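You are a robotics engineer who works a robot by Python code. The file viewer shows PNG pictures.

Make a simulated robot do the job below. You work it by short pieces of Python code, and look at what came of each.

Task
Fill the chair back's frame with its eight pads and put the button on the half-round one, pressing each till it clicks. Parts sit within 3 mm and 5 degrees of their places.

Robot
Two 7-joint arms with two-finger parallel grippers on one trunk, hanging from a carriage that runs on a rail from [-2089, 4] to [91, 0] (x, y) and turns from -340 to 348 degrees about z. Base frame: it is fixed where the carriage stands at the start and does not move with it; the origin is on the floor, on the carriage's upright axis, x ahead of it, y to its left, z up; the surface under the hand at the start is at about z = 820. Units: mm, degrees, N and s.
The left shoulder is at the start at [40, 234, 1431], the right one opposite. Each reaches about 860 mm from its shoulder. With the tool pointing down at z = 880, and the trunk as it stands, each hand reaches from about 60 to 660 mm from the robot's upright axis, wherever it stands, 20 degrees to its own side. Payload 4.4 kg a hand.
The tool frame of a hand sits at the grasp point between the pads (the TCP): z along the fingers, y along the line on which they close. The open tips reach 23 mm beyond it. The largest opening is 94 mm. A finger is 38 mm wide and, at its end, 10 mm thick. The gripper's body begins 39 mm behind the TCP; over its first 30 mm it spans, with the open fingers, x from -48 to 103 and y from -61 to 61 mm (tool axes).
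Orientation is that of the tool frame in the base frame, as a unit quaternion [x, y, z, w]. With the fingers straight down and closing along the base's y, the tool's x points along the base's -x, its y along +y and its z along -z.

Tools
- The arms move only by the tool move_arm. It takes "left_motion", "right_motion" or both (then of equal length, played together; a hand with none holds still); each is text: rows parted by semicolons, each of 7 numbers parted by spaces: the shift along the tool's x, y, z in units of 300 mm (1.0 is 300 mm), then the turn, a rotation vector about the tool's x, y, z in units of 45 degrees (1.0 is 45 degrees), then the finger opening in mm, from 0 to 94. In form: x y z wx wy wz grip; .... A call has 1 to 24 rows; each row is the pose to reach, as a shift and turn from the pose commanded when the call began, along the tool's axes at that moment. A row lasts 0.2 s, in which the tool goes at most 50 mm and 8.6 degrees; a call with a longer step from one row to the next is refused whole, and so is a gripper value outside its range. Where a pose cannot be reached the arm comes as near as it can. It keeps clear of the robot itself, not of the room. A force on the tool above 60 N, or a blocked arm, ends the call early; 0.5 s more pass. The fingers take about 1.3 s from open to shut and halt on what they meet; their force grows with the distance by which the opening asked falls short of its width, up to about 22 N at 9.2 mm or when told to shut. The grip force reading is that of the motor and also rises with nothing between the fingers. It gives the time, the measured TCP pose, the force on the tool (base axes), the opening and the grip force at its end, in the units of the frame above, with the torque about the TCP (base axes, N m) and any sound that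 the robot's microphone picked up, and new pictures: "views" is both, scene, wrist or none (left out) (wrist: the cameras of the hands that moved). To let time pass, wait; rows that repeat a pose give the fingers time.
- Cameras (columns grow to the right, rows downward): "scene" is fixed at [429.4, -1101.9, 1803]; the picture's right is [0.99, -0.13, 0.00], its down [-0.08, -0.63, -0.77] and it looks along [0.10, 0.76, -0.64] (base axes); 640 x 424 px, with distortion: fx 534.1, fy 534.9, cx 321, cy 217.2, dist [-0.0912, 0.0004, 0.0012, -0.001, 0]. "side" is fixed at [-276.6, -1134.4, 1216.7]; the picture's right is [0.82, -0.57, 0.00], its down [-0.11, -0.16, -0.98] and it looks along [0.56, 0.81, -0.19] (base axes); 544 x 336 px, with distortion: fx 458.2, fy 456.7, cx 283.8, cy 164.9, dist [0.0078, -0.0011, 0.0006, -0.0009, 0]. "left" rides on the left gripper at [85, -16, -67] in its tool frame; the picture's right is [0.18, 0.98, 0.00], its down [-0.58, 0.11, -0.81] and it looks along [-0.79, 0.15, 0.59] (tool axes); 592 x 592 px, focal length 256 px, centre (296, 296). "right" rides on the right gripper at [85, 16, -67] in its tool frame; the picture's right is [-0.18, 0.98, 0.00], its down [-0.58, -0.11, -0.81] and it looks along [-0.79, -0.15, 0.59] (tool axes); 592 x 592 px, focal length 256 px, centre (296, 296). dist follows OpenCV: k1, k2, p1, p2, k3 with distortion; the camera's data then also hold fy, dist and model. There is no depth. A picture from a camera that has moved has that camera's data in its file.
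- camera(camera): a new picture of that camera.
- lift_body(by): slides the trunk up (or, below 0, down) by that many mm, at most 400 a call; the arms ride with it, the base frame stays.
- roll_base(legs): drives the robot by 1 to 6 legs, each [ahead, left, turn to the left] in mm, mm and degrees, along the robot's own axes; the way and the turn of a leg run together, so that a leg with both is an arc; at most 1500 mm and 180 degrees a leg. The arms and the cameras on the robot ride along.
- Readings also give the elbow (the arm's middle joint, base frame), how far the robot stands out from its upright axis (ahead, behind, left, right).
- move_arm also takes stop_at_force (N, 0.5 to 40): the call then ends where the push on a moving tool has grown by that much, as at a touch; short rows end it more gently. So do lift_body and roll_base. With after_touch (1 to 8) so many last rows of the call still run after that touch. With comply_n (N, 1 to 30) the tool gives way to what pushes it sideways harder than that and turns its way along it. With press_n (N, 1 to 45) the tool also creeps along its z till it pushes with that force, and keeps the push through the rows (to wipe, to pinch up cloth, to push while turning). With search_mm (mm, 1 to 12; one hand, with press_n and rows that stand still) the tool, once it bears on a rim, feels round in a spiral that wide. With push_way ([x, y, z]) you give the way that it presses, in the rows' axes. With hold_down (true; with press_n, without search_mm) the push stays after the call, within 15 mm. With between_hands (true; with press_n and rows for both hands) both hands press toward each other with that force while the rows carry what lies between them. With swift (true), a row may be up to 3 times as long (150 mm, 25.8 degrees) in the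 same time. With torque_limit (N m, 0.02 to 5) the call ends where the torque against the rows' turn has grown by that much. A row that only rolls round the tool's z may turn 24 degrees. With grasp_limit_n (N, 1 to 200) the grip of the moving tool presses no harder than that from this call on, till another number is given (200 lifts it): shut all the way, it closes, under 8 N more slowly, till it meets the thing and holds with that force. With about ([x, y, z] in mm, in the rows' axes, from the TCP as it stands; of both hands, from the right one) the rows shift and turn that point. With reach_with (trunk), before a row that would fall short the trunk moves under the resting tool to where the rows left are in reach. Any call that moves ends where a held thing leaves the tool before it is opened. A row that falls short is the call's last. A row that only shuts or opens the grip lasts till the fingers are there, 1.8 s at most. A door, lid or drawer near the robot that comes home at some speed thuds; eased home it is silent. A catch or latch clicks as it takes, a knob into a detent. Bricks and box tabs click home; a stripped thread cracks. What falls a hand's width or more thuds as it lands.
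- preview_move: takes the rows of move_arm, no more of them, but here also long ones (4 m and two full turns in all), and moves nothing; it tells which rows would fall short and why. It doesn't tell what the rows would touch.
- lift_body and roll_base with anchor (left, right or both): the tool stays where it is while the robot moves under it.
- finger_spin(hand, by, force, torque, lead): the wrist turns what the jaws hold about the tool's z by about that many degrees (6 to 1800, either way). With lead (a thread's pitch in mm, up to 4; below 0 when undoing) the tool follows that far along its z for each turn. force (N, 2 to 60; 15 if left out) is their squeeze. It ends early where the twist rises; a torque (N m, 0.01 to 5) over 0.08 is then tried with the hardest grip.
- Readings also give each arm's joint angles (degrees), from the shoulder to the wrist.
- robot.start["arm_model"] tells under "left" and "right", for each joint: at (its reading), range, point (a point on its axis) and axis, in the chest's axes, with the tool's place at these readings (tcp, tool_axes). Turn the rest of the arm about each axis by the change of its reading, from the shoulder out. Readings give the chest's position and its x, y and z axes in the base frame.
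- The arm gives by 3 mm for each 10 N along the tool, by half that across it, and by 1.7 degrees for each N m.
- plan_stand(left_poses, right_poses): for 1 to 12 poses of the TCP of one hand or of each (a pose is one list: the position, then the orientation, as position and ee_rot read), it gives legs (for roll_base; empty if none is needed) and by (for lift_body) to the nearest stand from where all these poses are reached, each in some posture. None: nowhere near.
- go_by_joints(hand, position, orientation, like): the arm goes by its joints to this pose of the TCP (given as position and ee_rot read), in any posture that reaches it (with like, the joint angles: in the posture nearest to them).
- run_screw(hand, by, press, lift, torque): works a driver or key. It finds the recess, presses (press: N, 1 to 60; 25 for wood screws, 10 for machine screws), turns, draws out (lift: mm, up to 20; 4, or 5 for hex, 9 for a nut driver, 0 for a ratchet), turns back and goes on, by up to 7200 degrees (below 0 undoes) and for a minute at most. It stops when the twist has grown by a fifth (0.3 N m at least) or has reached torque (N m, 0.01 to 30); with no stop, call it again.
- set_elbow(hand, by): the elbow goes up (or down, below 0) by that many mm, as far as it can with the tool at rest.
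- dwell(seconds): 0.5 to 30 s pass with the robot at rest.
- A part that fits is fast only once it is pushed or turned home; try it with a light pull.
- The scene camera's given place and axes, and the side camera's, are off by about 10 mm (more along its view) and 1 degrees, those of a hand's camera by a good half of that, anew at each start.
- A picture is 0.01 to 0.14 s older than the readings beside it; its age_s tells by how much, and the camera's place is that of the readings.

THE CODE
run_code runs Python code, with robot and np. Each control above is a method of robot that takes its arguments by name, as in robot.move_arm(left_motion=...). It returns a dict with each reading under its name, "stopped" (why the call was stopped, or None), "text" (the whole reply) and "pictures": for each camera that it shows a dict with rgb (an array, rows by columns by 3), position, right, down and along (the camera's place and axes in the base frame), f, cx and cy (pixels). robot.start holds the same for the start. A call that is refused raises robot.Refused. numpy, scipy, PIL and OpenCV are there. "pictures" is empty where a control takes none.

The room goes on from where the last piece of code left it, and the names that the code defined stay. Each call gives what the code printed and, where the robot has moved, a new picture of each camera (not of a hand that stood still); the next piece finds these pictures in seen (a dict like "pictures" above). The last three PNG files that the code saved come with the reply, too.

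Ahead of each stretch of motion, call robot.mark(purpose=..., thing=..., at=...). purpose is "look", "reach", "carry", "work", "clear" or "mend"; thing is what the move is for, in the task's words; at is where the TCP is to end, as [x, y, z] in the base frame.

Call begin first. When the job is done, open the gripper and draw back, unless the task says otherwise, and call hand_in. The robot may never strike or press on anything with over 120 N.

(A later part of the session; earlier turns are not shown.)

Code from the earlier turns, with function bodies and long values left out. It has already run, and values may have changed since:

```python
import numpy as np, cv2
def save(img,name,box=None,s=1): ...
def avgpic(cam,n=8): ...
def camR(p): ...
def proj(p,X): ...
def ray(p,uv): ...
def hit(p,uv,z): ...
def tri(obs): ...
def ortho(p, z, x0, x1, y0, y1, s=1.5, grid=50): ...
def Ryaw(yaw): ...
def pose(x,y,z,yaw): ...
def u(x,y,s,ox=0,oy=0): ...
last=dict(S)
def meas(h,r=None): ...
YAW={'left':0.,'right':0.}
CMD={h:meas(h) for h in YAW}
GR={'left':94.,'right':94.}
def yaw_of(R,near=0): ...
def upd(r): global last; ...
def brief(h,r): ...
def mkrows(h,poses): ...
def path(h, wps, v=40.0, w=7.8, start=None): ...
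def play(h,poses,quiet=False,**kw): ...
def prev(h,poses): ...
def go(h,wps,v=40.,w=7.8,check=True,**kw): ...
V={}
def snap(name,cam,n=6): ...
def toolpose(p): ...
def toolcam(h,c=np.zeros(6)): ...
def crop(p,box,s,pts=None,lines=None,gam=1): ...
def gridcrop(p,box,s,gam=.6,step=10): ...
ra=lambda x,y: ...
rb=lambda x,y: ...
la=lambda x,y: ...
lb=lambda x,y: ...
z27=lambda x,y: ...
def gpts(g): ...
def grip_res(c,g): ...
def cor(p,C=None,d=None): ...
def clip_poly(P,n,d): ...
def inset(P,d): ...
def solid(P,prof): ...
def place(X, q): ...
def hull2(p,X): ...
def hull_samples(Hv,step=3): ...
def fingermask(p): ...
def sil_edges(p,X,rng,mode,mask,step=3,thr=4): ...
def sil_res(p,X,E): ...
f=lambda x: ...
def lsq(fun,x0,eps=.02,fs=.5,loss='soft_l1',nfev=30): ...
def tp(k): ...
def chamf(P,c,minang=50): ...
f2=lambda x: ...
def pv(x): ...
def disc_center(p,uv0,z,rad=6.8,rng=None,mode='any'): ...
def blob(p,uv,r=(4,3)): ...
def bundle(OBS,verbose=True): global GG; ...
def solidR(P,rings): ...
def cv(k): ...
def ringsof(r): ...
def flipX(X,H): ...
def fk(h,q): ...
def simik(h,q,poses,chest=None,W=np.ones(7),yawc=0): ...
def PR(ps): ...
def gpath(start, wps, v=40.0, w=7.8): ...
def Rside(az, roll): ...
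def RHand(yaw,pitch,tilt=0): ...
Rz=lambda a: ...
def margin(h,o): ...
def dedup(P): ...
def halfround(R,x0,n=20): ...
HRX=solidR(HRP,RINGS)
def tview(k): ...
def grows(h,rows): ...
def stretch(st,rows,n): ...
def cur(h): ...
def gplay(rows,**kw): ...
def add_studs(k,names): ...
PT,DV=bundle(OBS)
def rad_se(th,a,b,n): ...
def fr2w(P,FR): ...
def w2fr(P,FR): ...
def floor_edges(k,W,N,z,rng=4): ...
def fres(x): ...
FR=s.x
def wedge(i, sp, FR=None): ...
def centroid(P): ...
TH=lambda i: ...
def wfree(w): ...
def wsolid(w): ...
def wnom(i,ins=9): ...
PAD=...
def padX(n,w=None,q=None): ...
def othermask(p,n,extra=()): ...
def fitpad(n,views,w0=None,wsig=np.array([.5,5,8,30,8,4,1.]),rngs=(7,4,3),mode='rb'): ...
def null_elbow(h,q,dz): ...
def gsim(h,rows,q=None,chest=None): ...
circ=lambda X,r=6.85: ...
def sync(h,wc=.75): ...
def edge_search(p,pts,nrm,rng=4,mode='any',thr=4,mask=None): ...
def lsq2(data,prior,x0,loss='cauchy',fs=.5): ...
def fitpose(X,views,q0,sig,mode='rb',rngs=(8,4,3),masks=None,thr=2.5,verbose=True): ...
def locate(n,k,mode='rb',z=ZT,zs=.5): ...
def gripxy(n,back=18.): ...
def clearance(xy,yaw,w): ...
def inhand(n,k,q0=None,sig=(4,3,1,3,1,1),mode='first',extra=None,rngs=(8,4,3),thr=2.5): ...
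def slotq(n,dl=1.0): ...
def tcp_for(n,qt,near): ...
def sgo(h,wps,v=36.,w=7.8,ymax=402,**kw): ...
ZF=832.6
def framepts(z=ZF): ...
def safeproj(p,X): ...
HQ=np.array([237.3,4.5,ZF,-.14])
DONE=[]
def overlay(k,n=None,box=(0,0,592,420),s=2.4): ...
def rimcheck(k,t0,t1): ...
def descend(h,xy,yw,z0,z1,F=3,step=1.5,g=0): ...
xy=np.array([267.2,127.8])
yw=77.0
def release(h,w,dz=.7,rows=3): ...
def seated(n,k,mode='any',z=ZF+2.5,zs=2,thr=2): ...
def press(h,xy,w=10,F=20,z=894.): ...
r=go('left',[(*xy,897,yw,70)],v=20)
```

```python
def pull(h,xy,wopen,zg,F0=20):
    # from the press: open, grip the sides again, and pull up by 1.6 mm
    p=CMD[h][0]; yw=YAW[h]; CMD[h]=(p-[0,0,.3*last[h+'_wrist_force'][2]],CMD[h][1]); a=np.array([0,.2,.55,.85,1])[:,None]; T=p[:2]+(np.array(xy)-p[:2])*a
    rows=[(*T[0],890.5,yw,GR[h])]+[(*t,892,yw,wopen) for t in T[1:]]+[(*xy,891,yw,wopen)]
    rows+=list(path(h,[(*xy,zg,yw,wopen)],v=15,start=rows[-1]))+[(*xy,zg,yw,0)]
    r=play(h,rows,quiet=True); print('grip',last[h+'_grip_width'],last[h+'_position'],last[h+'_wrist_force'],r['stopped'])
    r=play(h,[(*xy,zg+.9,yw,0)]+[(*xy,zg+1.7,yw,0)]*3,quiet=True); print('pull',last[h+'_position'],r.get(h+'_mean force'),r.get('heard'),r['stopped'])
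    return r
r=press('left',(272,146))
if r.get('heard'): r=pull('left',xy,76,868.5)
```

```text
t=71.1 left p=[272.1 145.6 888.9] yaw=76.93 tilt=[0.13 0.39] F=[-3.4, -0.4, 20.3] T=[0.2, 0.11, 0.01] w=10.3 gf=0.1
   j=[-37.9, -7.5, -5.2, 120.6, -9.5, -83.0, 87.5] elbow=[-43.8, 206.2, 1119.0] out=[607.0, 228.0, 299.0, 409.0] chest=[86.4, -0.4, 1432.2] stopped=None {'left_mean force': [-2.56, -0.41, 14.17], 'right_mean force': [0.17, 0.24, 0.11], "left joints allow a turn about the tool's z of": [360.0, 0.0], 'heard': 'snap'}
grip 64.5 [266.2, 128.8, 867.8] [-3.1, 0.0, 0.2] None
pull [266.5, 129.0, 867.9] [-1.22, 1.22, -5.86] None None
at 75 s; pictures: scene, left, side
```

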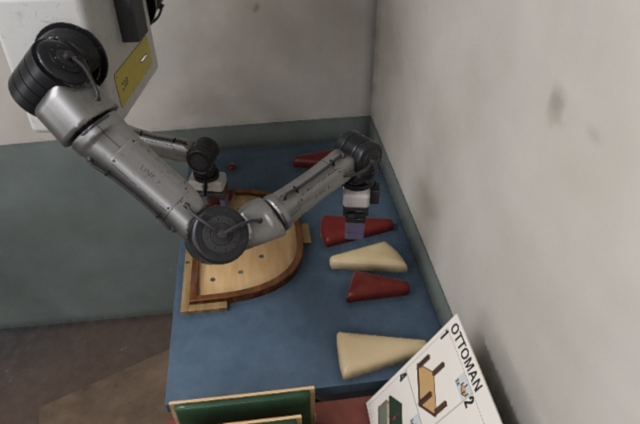

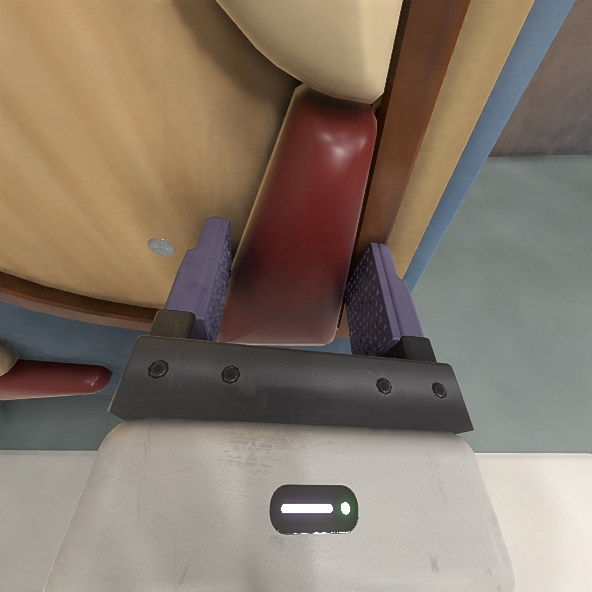

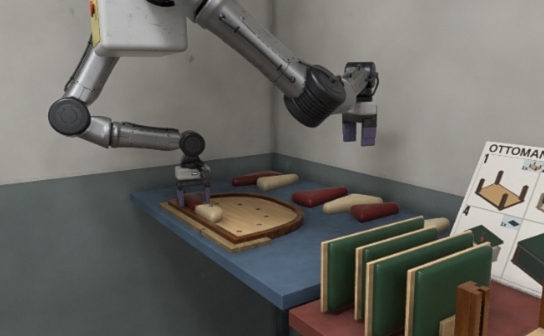

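```python
def setdone(n):
    PAD[n]['q']=slotq(n,.4); PAD[n]['z']=ZF; DONE.append(n)
setdone('C')
for b in(50,60,70,75,80):
    wd=2*(PAD['A']['rc']-b+19)*np.tan(np.pi/14); print(b,round(wd,1),gripxy('A',b),clearance(gripxy('A',b),PAD['A']['q'][2],wd+8))
robot.mark(purpose='clear',thing='small red pad, left',at=[280,135,915])
release('left',72,-1.2,2)
robot.mark(purpose='reach',thing='large red pad, left',at=[*gripxy('A',75),846])
r=sgo('left',[(272,131,912,73,72),(558,349,940,-1.4,66)],v=40)
if r: snap('l24','left'); tp('l24')
```

```text
50 67.5 [588.76 348.71] {'A': 3.9, 'B': -9.8}
60 62.9 [578.76 348.96] {'A': 3.9, 'B': -4.1}
70 58.4 [568.76 349.21] {'A': 3.9, 'B': 5.9}
75 56.1 [563.76 349.34] {'A': 3.9, 'B': 10.9}
80 53.8 [558.77 349.46] {'A': 3.9, 'B': 15.9}
left 13 end [   2.   36.   -7.   93.   36.  -90.   16.  242.  430. 1128.    0.    0.] margin [ 29.  18. 137.  18. 128.  17.  81.] elbow y 218.0 430.0 min z 1084.0 err 0.0
NOT MOVED
at 76 s; pictures: scene, left, side
```

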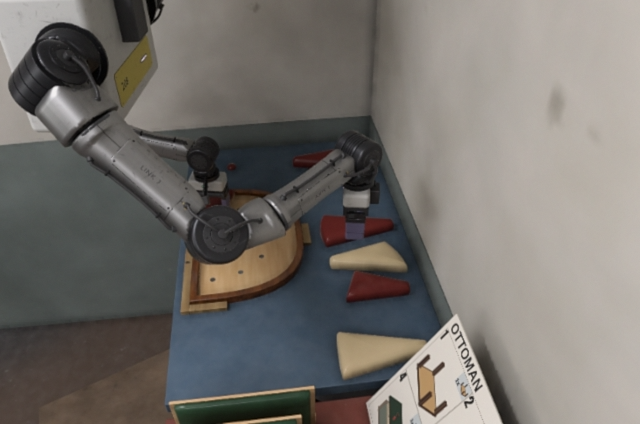

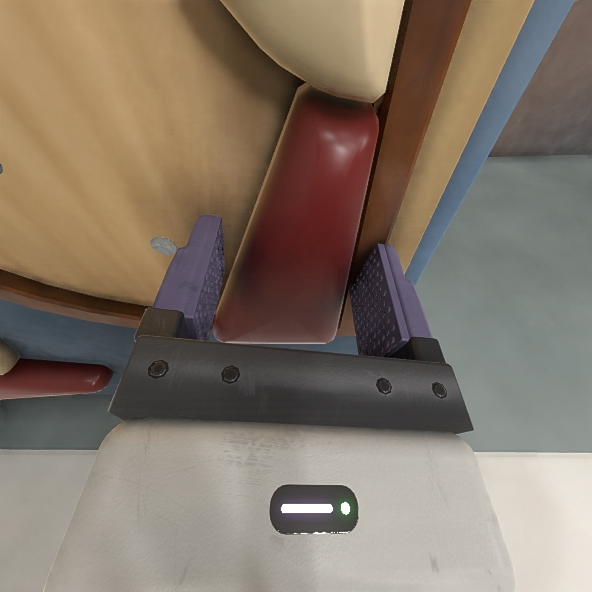

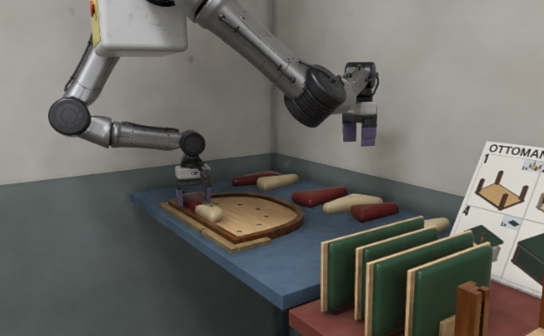

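```python
for mid in [(520,170,930,60,66),(540,220,930,20,66),(380,300,930,70,66),(400,150,930,10,66),(330,300,930,10,66)]:
    ps=path('left',[(272,131,912,73,72),mid,(558,349,925,-1.4,66)],40); print(mid); o=gsim('left',PR(ps))
ps=path('left',[(272,131,912,73,72),(500,290,935,10,66)],40); o=gsim('left',PR(ps))
for dz in(-10,-20,-30):
    q=null_elbow('left',o[-1,:7],dz); gsim('left',PR(path('left',[(558,349,925,-1.4,66),(566,349,846,-1.4,66)],start=ps[-1])),q)
```

```text
(520, 170, 930, 60, 66)
left 17 end [   1.   33.   -5.   91.   33.  -90.   13.  239.  413. 1116.    0.    0.] margin [ 29.  18. 137.  19. 131.  13.  81.] elbow y 219.0 413.0 min z 1057.0 err 0.0
(540, 220, 930, 20, 66)
left 14 end [   2.   34.   -6.   91.   34.  -89.   14.  240.  419. 1120.    0.    0.] margin [ 29.  18. 137.  19. 130.  15.  81.] elbow y 218.0 419.0 min z 1063.0 err 0.0
(380, 300, 930, 70, 66)
left 18 end [   2.   36.   -9.   91.   36.  -87.   16.  243.  429. 1127.    0.    0.] margin [ 29.  18. 136.  18. 128.  19.  81.] elbow y 219.0 429.0 min z 1085.0 err 0.1
(400, 150, 930, 10, 66)
left 18 end [   2.   35.   -8.   91.   35.  -88.   15.  242.  426. 1125.    0.    0.] margin [ 29.  18. 127.  19. 129.  17.  81.] elbow y 218.0 426.0 min z 1076.0 err 0.0
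(330, 300, 930, 10, 66)
left 17 end [   3.   39.  -13.   91.   39.  -85.   19.  249.  443. 1138.    0.    0.] margin [ 29.  18. 134.  16. 125.  24.  81.] elbow y 218.0 474.0 min z 1111.0 err 0.0
left 11 end [  -6.   30.   -7.  105.   29.  -94.   33.  194.  404. 1104.    0.    0.] margin [ 29.  18. 137.  18. 135.  18.  81.] elbow y 218.0 404.0 min z 1083.0 err 0.0
left 6 end [   5.   28.   -8.   74.   29.  -78.    8.  255.  383. 1104.    0.    0.] margin [ 61.  51. 139.  41. 132.  20. 146.] elbow y 383.0 410.0 min z 1098.0 err 0.0
left 6 end [   5.   25.   -3.   74.   26.  -79.    5.  252.  369. 1097.    0.    0.] margin [ 61.  47. 144.  41. 135.  18. 150.] elbow y 369.0 393.0 min z 1088.0 err 0.0
left 6 end [   5.   22.    2.   74.   22.  -81.    1.  249.  351. 1089.    0.    0.] margin [ 61.  42. 142.  41. 140.  16. 155.] elbow y 344.0 371.0 min z 1077.0 err 0.0
at 76 s; pictures: none, as the robot has not moved
```

```python
r=sgo('left',[(272,131,912,73,72),(475,255,928,15,66)],v=40)
if r:
    r=robot.set_elbow(hand='left',by=-18); upd(r); brief('left',r)
    r=sgo('left',[(558,349,915,-1.4,66)],v=36)
    if r: snap('l24','left'); tp('l24'); locate('A','l24','first'); locate('B','l24','rb'); print(gripxy('A',72),clearance(gripxy('A',72),PAD['A']['q'][2],66))
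```

```text
left 11 end [  -9.   26.   -8.  108.   24.  -95.   40.  174.  382. 1092.    0.    0.] margin [ 29.  18. 137.  19. 140.  18.  81.] elbow y 218.0 382.0 min z 1081.0 err 0.0
t=79.2 left p=[474.2 255.7 927. ] yaw=15.06 tilt=[-0.24  0.08] F=[0.5, 0.8, 0.3] T=[-0.02, -0.02, 0.0] w=65.5 gf=0.0
   j=[-8.8, 25.2, -8.0, 108.5, 23.4, -95.0, 39.8] elbow=[172.0, 378.4, 1090.8] out=[607.0, 94.0, 463.0, 409.0] chest=[86.5, -0.5, 1432.2] stopped=None {"left joints allow a turn about the tool's z of": [250.0, -130.0]}
t=80.2 left p=[473.8 255.2 926.8] yaw=15.06 tilt=[-0.23 -0.03] F=[-0.7, 0.0, -0.1] T=[-0.03, -0.02, 0.0] w=65.5 gf=0.0
   j=[-9.5, 17.8, -1.4, 108.5, 17.5, -97.9, 32.0] elbow=[159.1, 340.9, 1075.6] out=[607.0, 94.0, 413.0, 409.0] chest=[86.5, -0.6, 1432.2] stopped=None {}
left 6 end [   1.   29.   -1.   89.   29.  -90.    9.  235.  393. 1104.    0.    0.] margin [ 58.  42. 146.  37. 135.  18. 142.] elbow y 347.0 393.0 min z 1077.0 err 0.0
t=81.9 left p=[558.2 350.6 914.8] yaw=-1.38 tilt=[-0.   -0.11] F=[-0.2, -0.5, 0.6] T=[0.02, 0.01, 0.01] w=65.5 gf=0.1
   j=[1.0, 28.7, -0.9, 89.5, 28.9, -90.1, 9.2] elbow=[237.3, 394.2, 1105.6] out=[607.0, 94.0, 489.0, 409.0] chest=[86.4, -0.6, 1432.2] stopped=None {"left joints allow a turn about the tool's z of": [210.0, -210.0]}
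l24 cam-derived [557.45 349.95 915.21] -1.29 [ 0.09 -0.11] cmd [558. 349. 915.]
fit [639.38 348.4  821.07  -1.5    0.    -0.01] n [165] med 0.21
fit [649.63 260.67 820.71 182.4   -0.    -0.  ] n [113] med 0.15
[567.41 350.57] {'A': 4.2, 'B': 10.8}
at 82 s; pictures: scene, left, side
```

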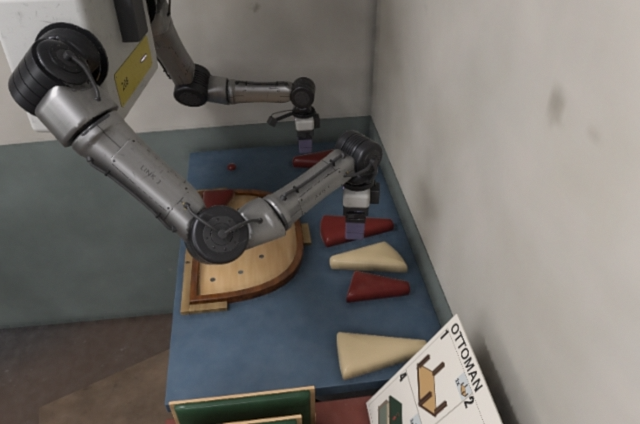

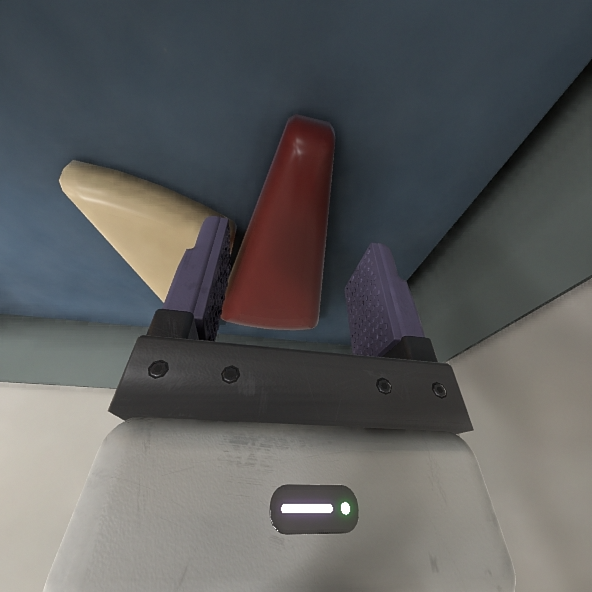

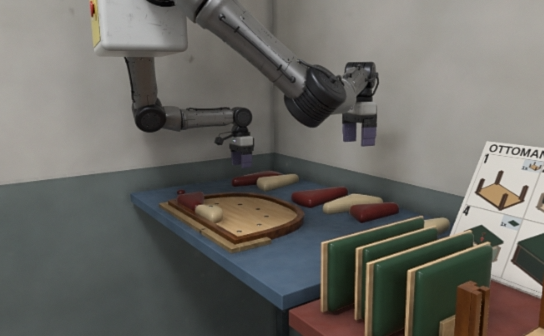

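```python
def cmdoff(k):
    h=V[k]['cam']; t,R=toolpose(V[k]); return CMD[h][0]-t, YAW[h]-yaw_of(R,YAW[h])
do,dy=cmdoff('l24'); g=gripxy('A',69)+do[:2]; yw=PAD['A']['q'][2]+dy
robot.mark(purpose='reach',thing='large red pad, left',at=[*g,846])
r=sgo('left',[(*(g-[1,0]),882,yw,68),(*g,845.5,yw,68)],v=24)
if r and not r['stopped'] and abs(last['left_wrist_force'][2])<3:
    r=play('left',[(*g,845.5,yw,0)])
    snap('l25','left'); inhand('A','l25',[69,-PAD['A']['yax'],-26.5,0,0,0],(4,3,1,3,.1,.1))
    robot.mark(purpose='carry',thing='large red pad, left',at=[336,52,859])
    r=go('left',[(g[0]-1,g[1]+2,858,yw,0)],v=8)
    snap('l26','left'); save(inhand('A','l26',sig=(4,3,3,3,1,4)),'a.png')
```

```text
left 5 end [   6.   26.   -4.   73.   26.  -79.    5.  258.  370. 1098.    0.    0.] margin [ 68.  49. 143.  57. 136.  26. 164.] elbow y 370.0 390.0 min z 1098.0 err 0.0
t=83.2 left p=[571.3 350.  845.6] yaw=-1.60 tilt=[-0.   -0.23] F=[0.0, 0.2, 0.0] T=[0.03, -0.01, 0.01] w=68.4 gf=0.0
   j=[5.5, 25.7, -4.2, 73.4, 26.7, -78.7, 4.6] elbow=[256.5, 368.2, 1097.1] out=[607.0, 94.0, 480.0, 409.0] chest=[86.4, -0.6, 1432.2] stopped=None {"left joints allow a turn about the tool's z of": [200.0, -240.0]}
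t=84.5 left p=[571.  350.1 845.7] yaw=-1.60 tilt=[ 0.11 -0.23] F=[-1.2, 0.0, -0.7] T=[0.0, 0.01, -0.05] w=57.0 gf=21.6
   j=[5.4, 25.7, -4.1, 73.5, 26.7, -78.7, 4.6] elbow=[256.5, 368.2, 1097.1] out=[607.0, 94.0, 480.0, 409.0] chest=[86.5, -0.6, 1432.2] stopped=None {'left_mean force': [-0.19, 0.06, -0.01], 'right_mean force': [-0.02, 0.32, 0.06], "left joints allow a turn about the tool's z of": [200.0, -240.0]}
fit [ 69.17   0.58 -25.96   0.59   0.     0.02] n [98] med 0.17
t=85.8 left p=[568.7 352.6 858.2] yaw=-1.60 tilt=[-0.   -0.23] F=[0.0, -0.4, -0.8] T=[0.01, 0.01, 0.03] w=57.0 gf=21.3
   j=[4.7, 26.5, -3.6, 76.3, 27.2, -80.9, 5.2] elbow=[251.7, 376.7, 1099.5] out=[607.0, 94.0, 482.0, 409.0] chest=[86.4, -0.6, 1432.2] stopped=None {"left joints allow a turn about the tool's z of": [200.0, -240.0]}
fit [ 68.69   0.91 -27.88   0.79   0.43   1.4 ] n [100] med 0.15
at 86 s; pictures: scene, left, side, a.png
```

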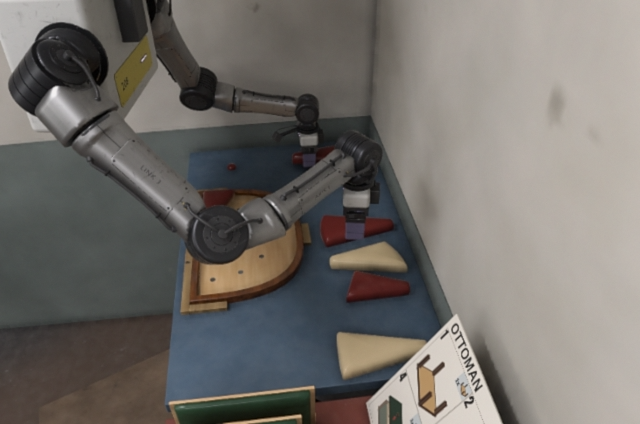

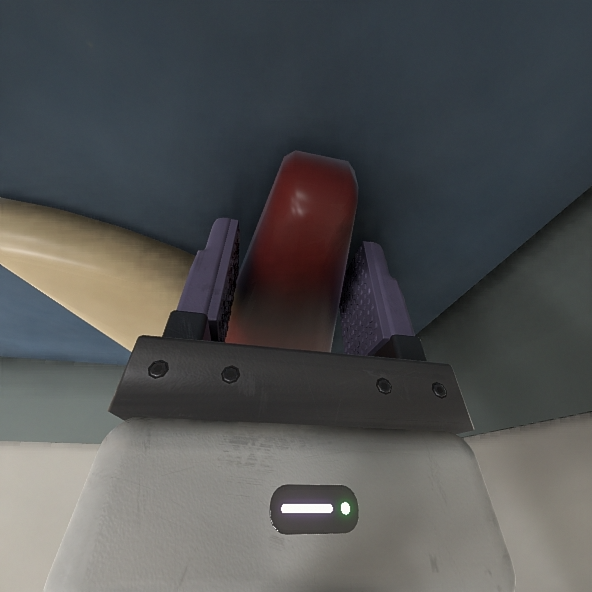

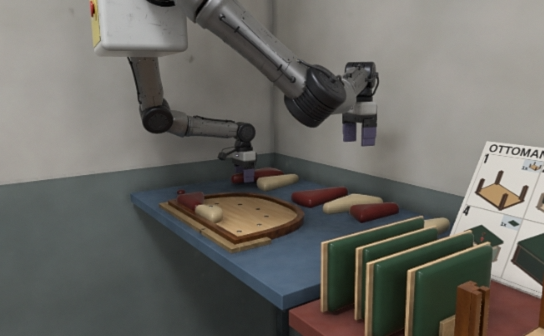

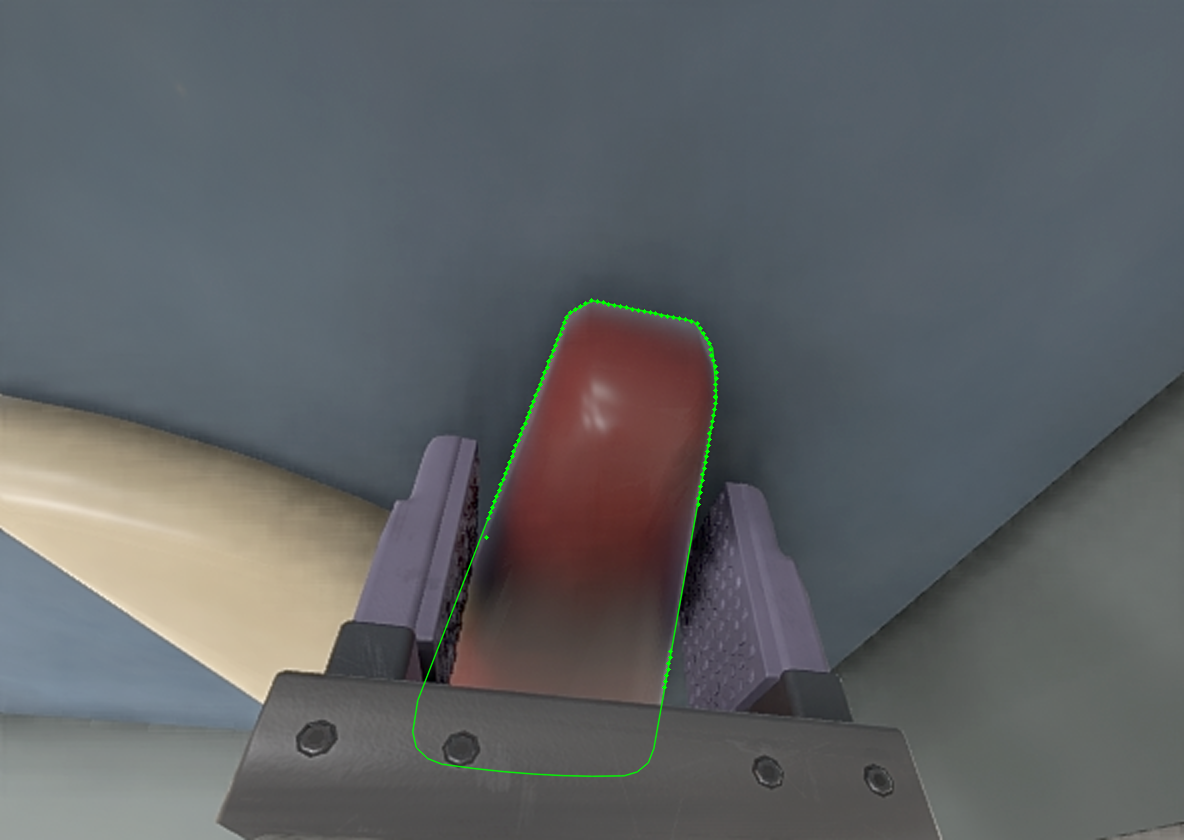

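```python
xy,yw=tcp_for('A',slotq('A',.4),25); print(slotq('A',.4),xy,yw)
r=sgo('left',[(565,346,905,0,0),(440,190,915,14,0),(xy[0]+1,xy[1],897,yw,0)],v=36,w=7)
def viewshift(k,names,hr=True):
    p=cv(k); out=[]
    for n in names:
        c_,rad=disc_center(p,proj(p,PT[n]),PT[n][2]-.3,rng=5)
        if c_ is not None and abs(rad-6.9)<.5: out.append(hit(p,[c_],PT[n][2]-.3)[0][:2]-PT[n][:2]); print('  ',n,round(rad,2),out[-1])
    return out
if r:
    snap('l27','left'); tp('l27'); a=inhand('A','l27',sig=(4,3,4,3,1,5),mode='any',extra=fingermask(V['l27']),rngs=(5,3,3))
    viewshift('l27',['s3','s5']); save(overlay('l27','A'),'a.png'); save(a,'b.png')
    q,_=fitpose(HRX,[cv('l27')],[*HQ,0,0],[3,3,.3,.2,.01,.01],mode='any',rngs=(6,3,3),thr=1.5)
```

```text
[398.99  81.6   25.57] [337.01  51.97] 24.787096441253254
left 14 end [ -21.   -2.  -22.  112.   -9.  -93.   55.   57.  218. 1073.    0.    0.] margin [ 45.  21. 125.  30. 136.  18. 117.] elbow y 218.0 387.0 min z 1065.0 err 0.0
t=89.0 left p=[337.   50.6 895.8] yaw=24.60 tilt=[-0.25  0.06] F=[0.2, 0.3, -0.7] T=[-0.03, 0.04, -0.03] w=57.0 gf=21.9
   j=[-21.1, -2.2, -22.0, 111.9, -9.7, -93.0, 53.9] elbow=[56.8, 217.2, 1071.7] out=[607.0, 138.0, 294.0, 409.0] chest=[86.4, -0.6, 1432.2] stopped=None {"left joints allow a turn about the tool's z of": [340.0, -20.0]}
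l27 cam-derived [337.29  52.16 896.71] 24.48 [-0.2   0.06] cmd [338.01  51.97 897.  ]
fit [ 70.71   2.71 -32.61   1.05   0.43   1.78] n [100] med 0.29
   s3 6.94 [0.31 0.7 ]
fit [237.98   5.82 832.95  -0.04   0.    -0.  ] n [141] med 0.28
at 89 s; pictures: scene, left, side, a.png, b.png
```

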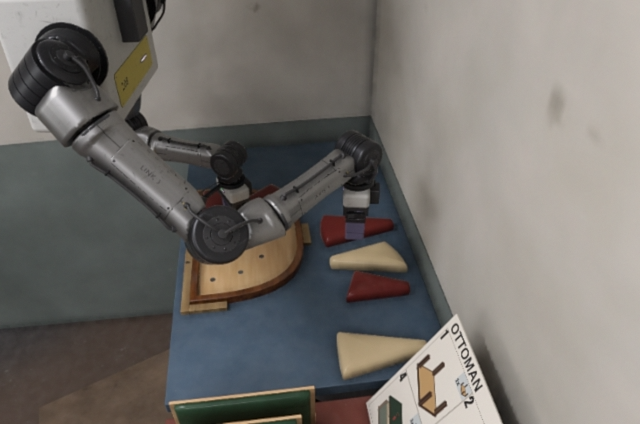

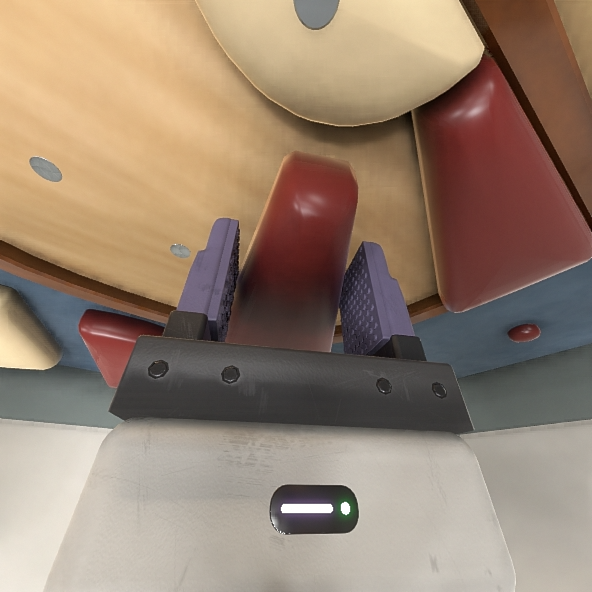

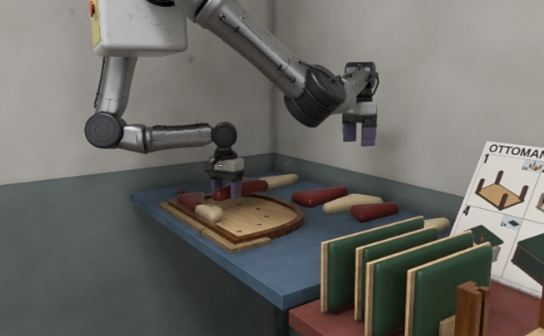

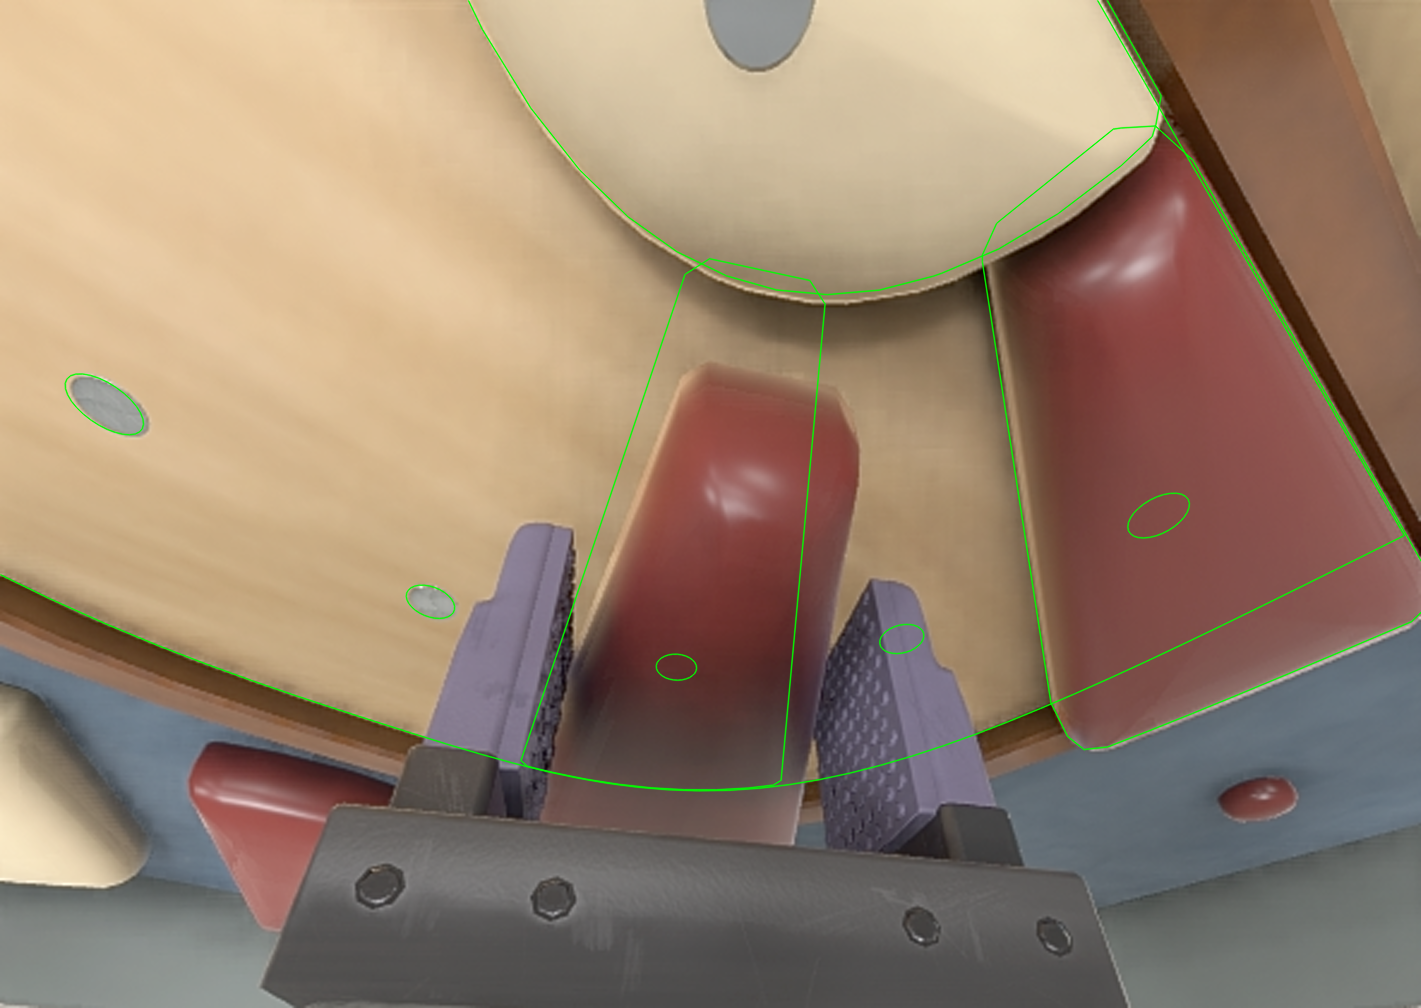

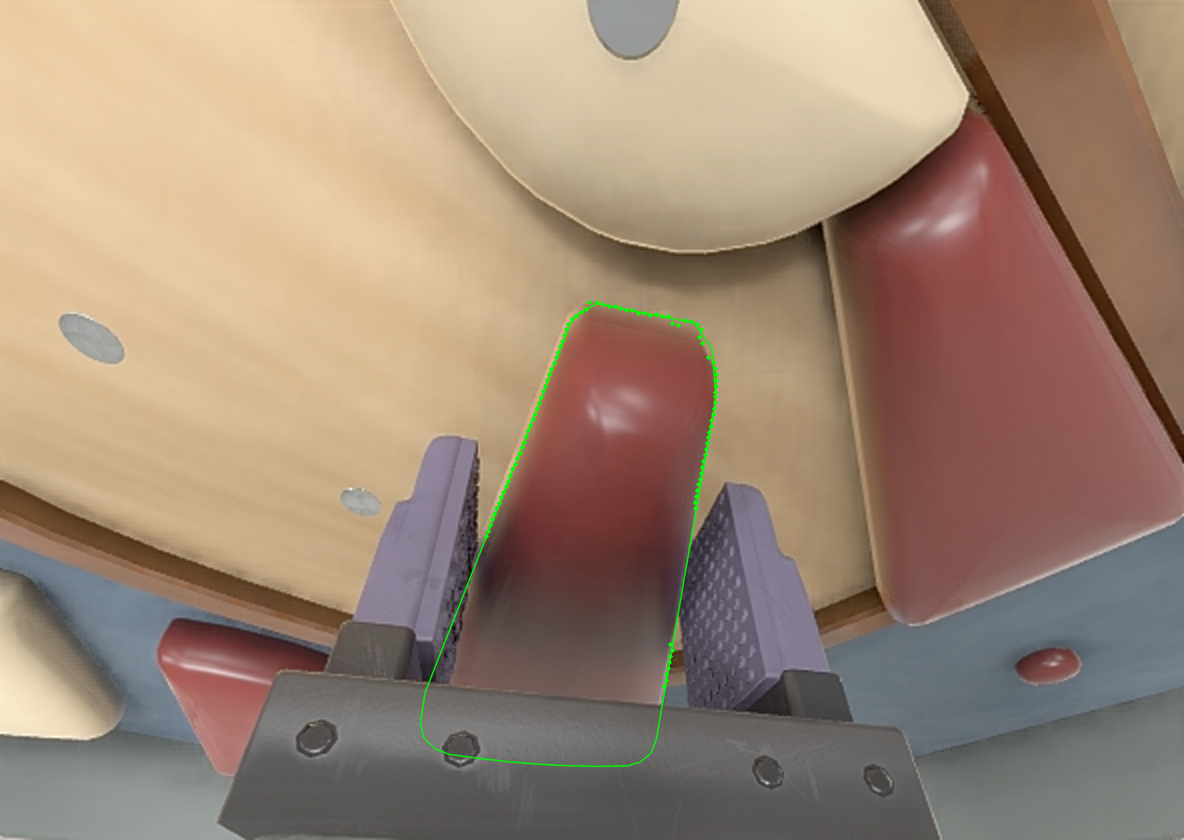

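```python
PAD['A']['qh']=np.array([68.9,.8,-27.9,.72,.3,1.4])
xy=np.array([338.1,52.7]); yw=25.1
r=go('left',[(*xy,882,yw,0)],v=12)
r=descend('left',xy,yw,882,854,F=4,step=2.5)
snap('l28','left'); tp('l28'); save(overlay('l28','A'),'a.png')
```

```text
t=89.9 left p=[337.4  53.  881.4] yaw=25.07 tilt=[-0.25  0.06] F=[-0.1, 0.6, 0.0] T=[-0.04, 0.08, -0.02] w=57.0 gf=22.0
   j=[-21.1, -2.1, -21.4, 109.4, -9.3, -90.5, 54.3] elbow=[56.6, 217.9, 1072.5] out=[607.0, 138.0, 294.0, 409.0] chest=[86.5, -0.6, 1432.2] stopped=None {"left joints allow a turn about the tool's z of": [340.0, -20.0]}
t=92.5 left p=[337.9  51.7 859.7] yaw=25.07 tilt=[-0.14  0.09] F=[-1.1, -0.7, 1.5] T=[0.06, -0.04, -0.02] w=57.0 gf=21.8
   j=[-20.8, -2.2, -21.1, 105.5, -9.2, -86.8, 54.6] elbow=[58.7, 217.6, 1071.6] out=[607.0, 135.0, 294.0, 409.0] chest=[86.5, -0.7, 1432.2] stopped=stopped in row 11 (left hand): the force on the tool changed by as much as was asked; the commanded pose now lies on the row's line, as far along as the tool got {"left joints allow a turn about the tool's z of": [330.0, -20.0], 'stopped in row 11 (left hand)': "the force on the tool changed by as much as was asked; the commanded pose now lies on the row's line, as far along as the tool got"}
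l28 cam-derived [336.48  52.12 860.79] 24.98 [-0.19  0.02] cmd [338.1   52.7  859.25]
at 93 s; pictures: scene, left, side, a.png
```

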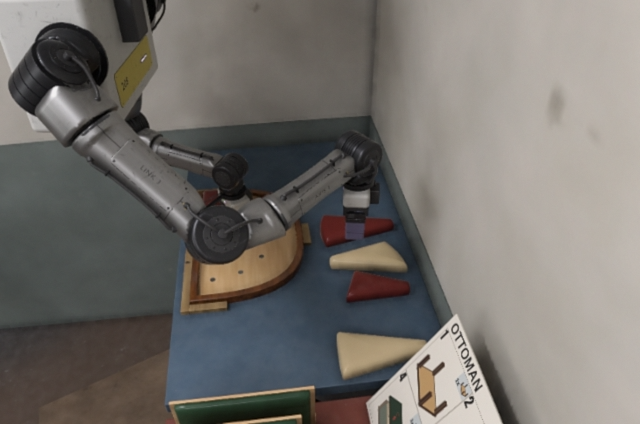

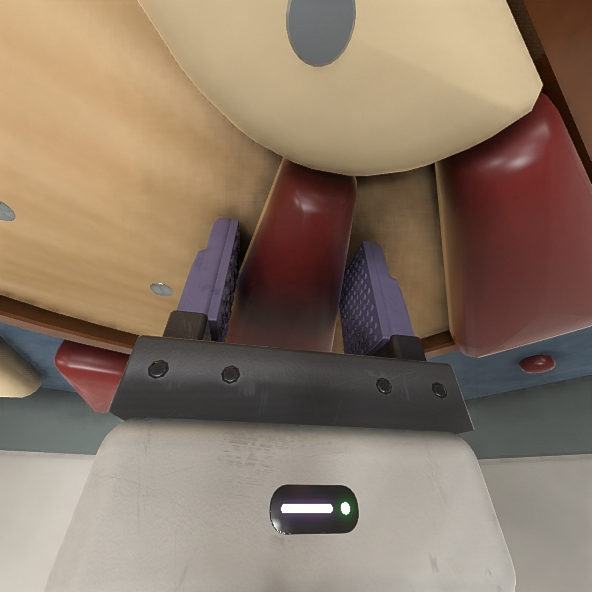

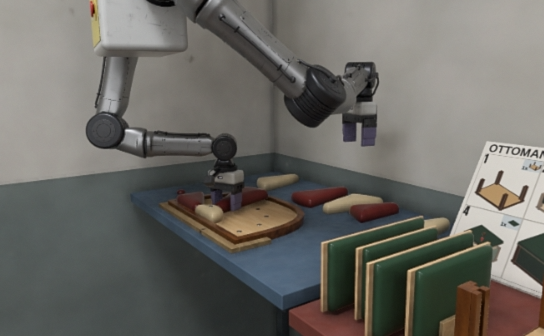

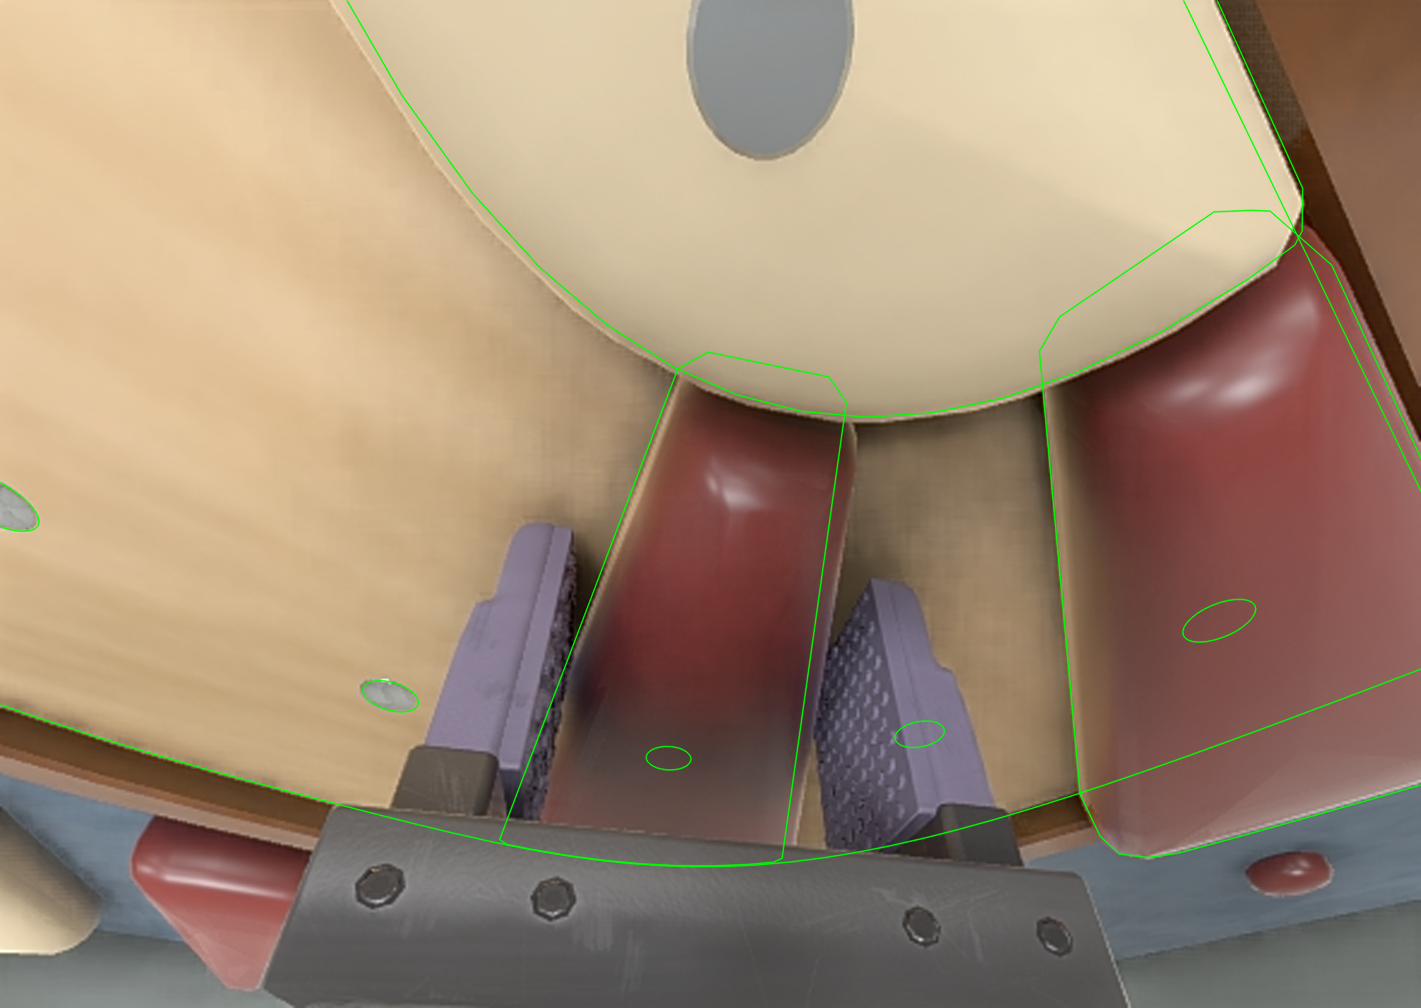

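```python
def press_held(h,F=20):
    p=CMD[h][0].copy(); yw=YAW[h]
    r=play(h,[(*p,yw,0)]*5,press_n=F)
    zz=sync(h)[2]; CMD[h]=(np.array([*p[:2],zz-.3*last[h+'_wrist_force'][2]]),Ryaw(yw)); YAW[h]=yw
    return r,zz
robot.mark(purpose='work',thing='large red pad, left',at=[*xy,858])
r,zz=press_held('left',22)
snap('l29','left'); tp('l29')
```

```text
t=93.7 left p=[337.9  51.5 859.3] yaw=25.07 tilt=[0.31 0.19] F=[-7.0, 0.2, 21.5] T=[0.25, -0.19, 0.05] w=56.9 gf=21.9
   j=[-20.8, -2.3, -21.2, 105.3, -9.7, -86.5, 54.8] elbow=[58.7, 217.6, 1071.6] out=[607.0, 136.0, 294.0, 409.0] chest=[86.1, -0.5, 1432.3] stopped=None {'left_mean force': [-5.79, -0.25, 17.6], 'right_mean force': [0.05, -0.03, 0.15], "left joints allow a turn about the tool's z of": [330.0, -20.0]}
l29 cam-derived [337.46  52.93 859.5 ] 25.11 [0.16 0.24] cmd [338.1   52.7  852.18]
at 94 s; pictures: scene, side
```

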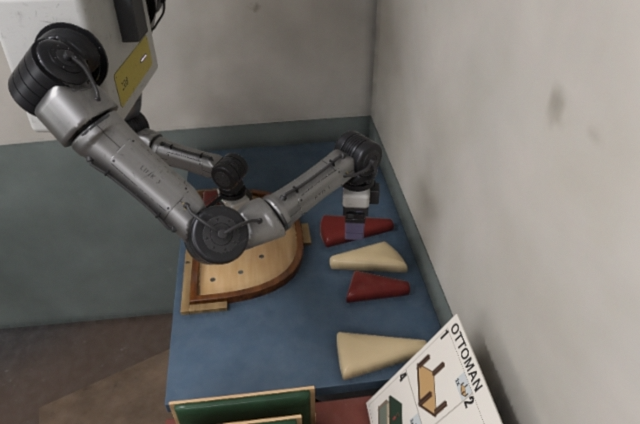

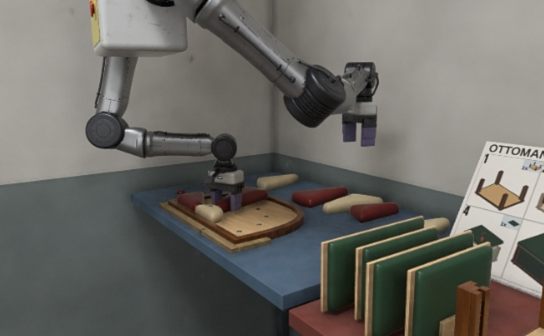

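```python
robot.mark(purpose='work',thing='large red pad, left',at=[397,81,889])
r=play('left',[(*xy,859.5,yw,0),(*xy,860,yw,0),(*xy,860,yw,67),(*xy,860,yw,67)]+list(path('left',[(*(xy+[3,1.5]),890,yw,67),(375,70.5,900,yw,50)],v=22,start=[*xy,860,yw,67])))
snap('l30','left'); tp('l30'); save(seated('A','l30'),'a.png')
r=press('left',(397.5,81))
```

```text
t=96.4 left p=[374.3  70.9 900.6] yaw=25.07 tilt=[0.22 0.05] F=[-0.1, -0.1, -0.5] T=[-0.01, 0.03, 0.02] w=49.7 gf=0.0
   j=[-17.3, -1.5, -18.1, 111.0, -6.8, -94.8, 51.3] elbow=[81.6, 219.9, 1065.4] out=[607.0, 109.0, 293.0, 409.0] chest=[86.5, -0.6, 1432.2] stopped=None {"left joints allow a turn about the tool's z of": [330.0, -20.0]}
l30 cam-derived [373.59  71.32 899.59] 25.06 [0.14 0.02] cmd [375.   70.5 900. ]
fit [402.37  83.76 833.06  25.68  -0.13   1.58] n [180] med 0.17
   off slot (along, across, z, yaw): [3.97 0.49] 0.5 0.1
t=99.7 left p=[396.8  81.8 888.9] yaw=25.07 tilt=[0.34 0.07] F=[-4.4, 0.9, 17.2] T=[0.03, -0.06, -0.02] w=9.2 gf=0.0
   j=[-14.5, -0.9, -16.0, 107.2, -4.9, -93.1, 50.0] elbow=[101.1, 222.0, 1058.9] out=[607.0, 94.0, 293.0, 409.0] chest=[86.4, -0.3, 1432.2] stopped=None {'left_mean force': [-4.31, 0.79, 14.79], 'right_mean force': [0.12, 0.12, 0.01], "left joints allow a turn about the tool's z of": [330.0, -30.0], 'heard': 'snap'}
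at 100 s; pictures: scene, left, side, a.png
```

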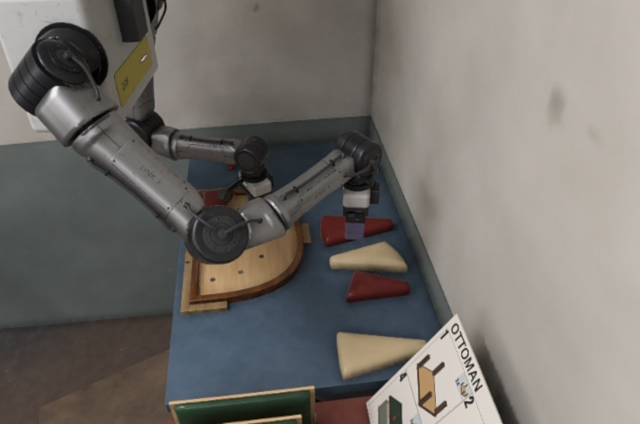

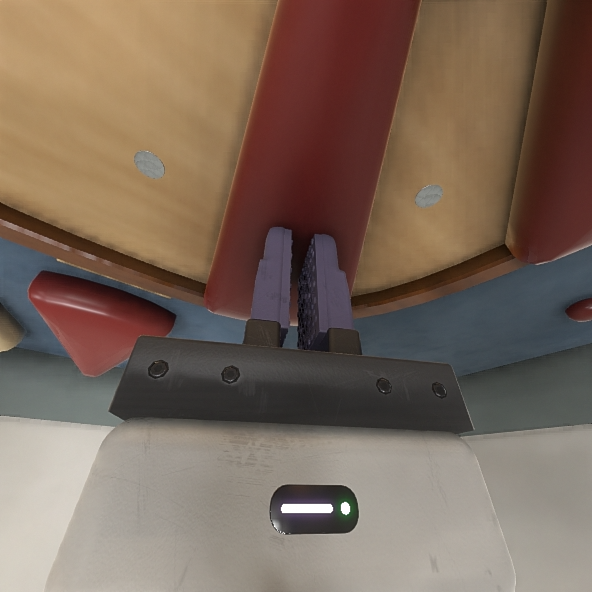

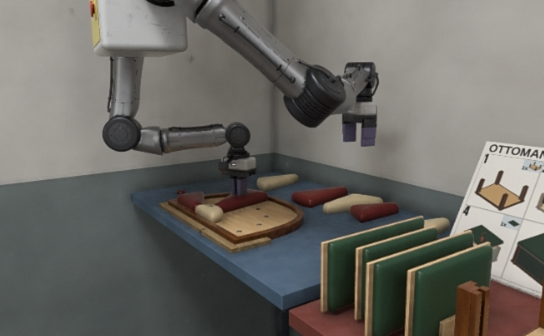

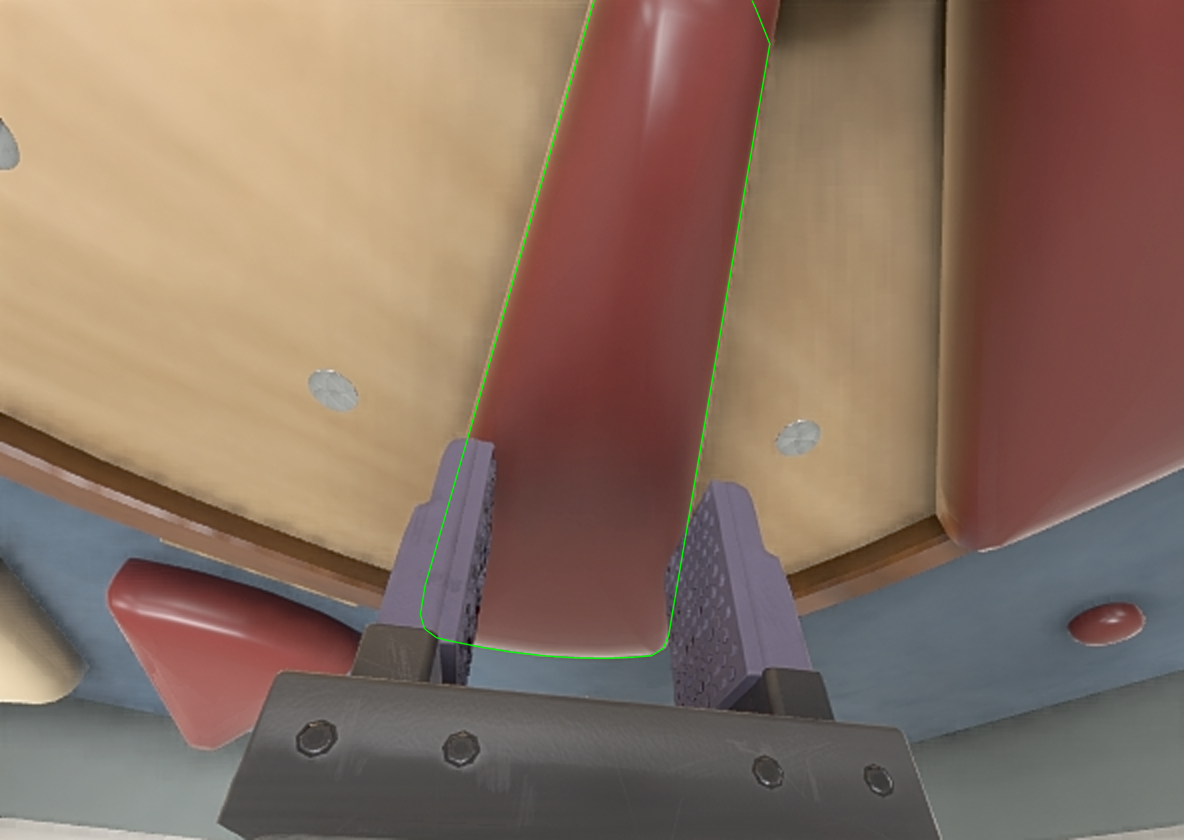

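```python
def pull(h,xy,wopen,zg):
    p=CMD[h][0]; yw=YAW[h]; CMD[h]=(p-[0,0,.3*last[h+'_wrist_force'][2]],CMD[h][1]); n=int(np.ceil((wopen-GR[h])/14.5))
    a=(1-np.cos(np.linspace(0,np.pi,n+1)))[:,None]/2; T=p[:2]+(np.array(xy)-p[:2])*a
    rows=[(*T[0],890.5,yw,GR[h])]+[(*t,892,yw,wopen) for t in T[1:]]
    rows+=list(path(h,[(*xy,zg,yw,wopen)],v=15,start=rows[-1]))+[(*xy,zg,yw,0)]
    r=play(h,rows,quiet=True); print('grip',last[h+'_grip_width'],last[h+'_position'],last[h+'_wrist_force'],r['stopped'])
    r=play(h,[(*xy,zg+.9,yw,0)]+[(*xy,zg+1.7,yw,0)]*3,quiet=True); print('pull',last[h+'_position'],r.get(h+'_mean force'),r.get('heard'),r['stopped'])
    return r
setdone('A')
r=pull('left',(379.9,72.0),91,868)
snap('l31','left')
if r['left_mean force'][2]<-3.5:
    robot.mark(purpose='clear',thing='large red pad, left',at=[385,72,912])
    release('left',90,-1.2,2)
    robot.mark(purpose='reach',thing='large red pad, right',at=[663,4,846])
    r=sgo('left',[(385,72,912,23,92),(615,10,1045,0,94)],v=40)
    if r: snap('l32','left')
```

```text
grip 78.7 [378.4, 71.5, 867.3] [0.9, -0.4, -0.3] None
pull [378.4, 71.5, 867.3] [0.73, -0.19, -3.62] None None
left 10 end [  23.  -20.    2.   89.  -21. -111.    9.  305.   68. 1120.    0.    0.] margin [ 50.   0. 128.  27. 139.   0. 122.] elbow y 68.0 218.0 min z 1057.0 err 0.0
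t=109.1 left p=[ 613.7   10.3 1044.4] yaw=0.00 tilt=[-0.34  0.  ] F=[0.6, 0.2, -0.6] T=[0.0, -0.02, 0.04] w=92.5 gf=0.1
   j=[49.9, 24.0, -67.8, 88.7, 54.2, -92.0, 66.7] elbow=[464.0, 298.5, 1212.5] out=[607.0, 94.0, 440.0, 409.0] chest=[87.0, -0.4, 1431.9] stopped=None {"left joints allow a turn about the tool's z of": [250.0, -150.0]}
at 109 s; pictures: scene, left, side
```

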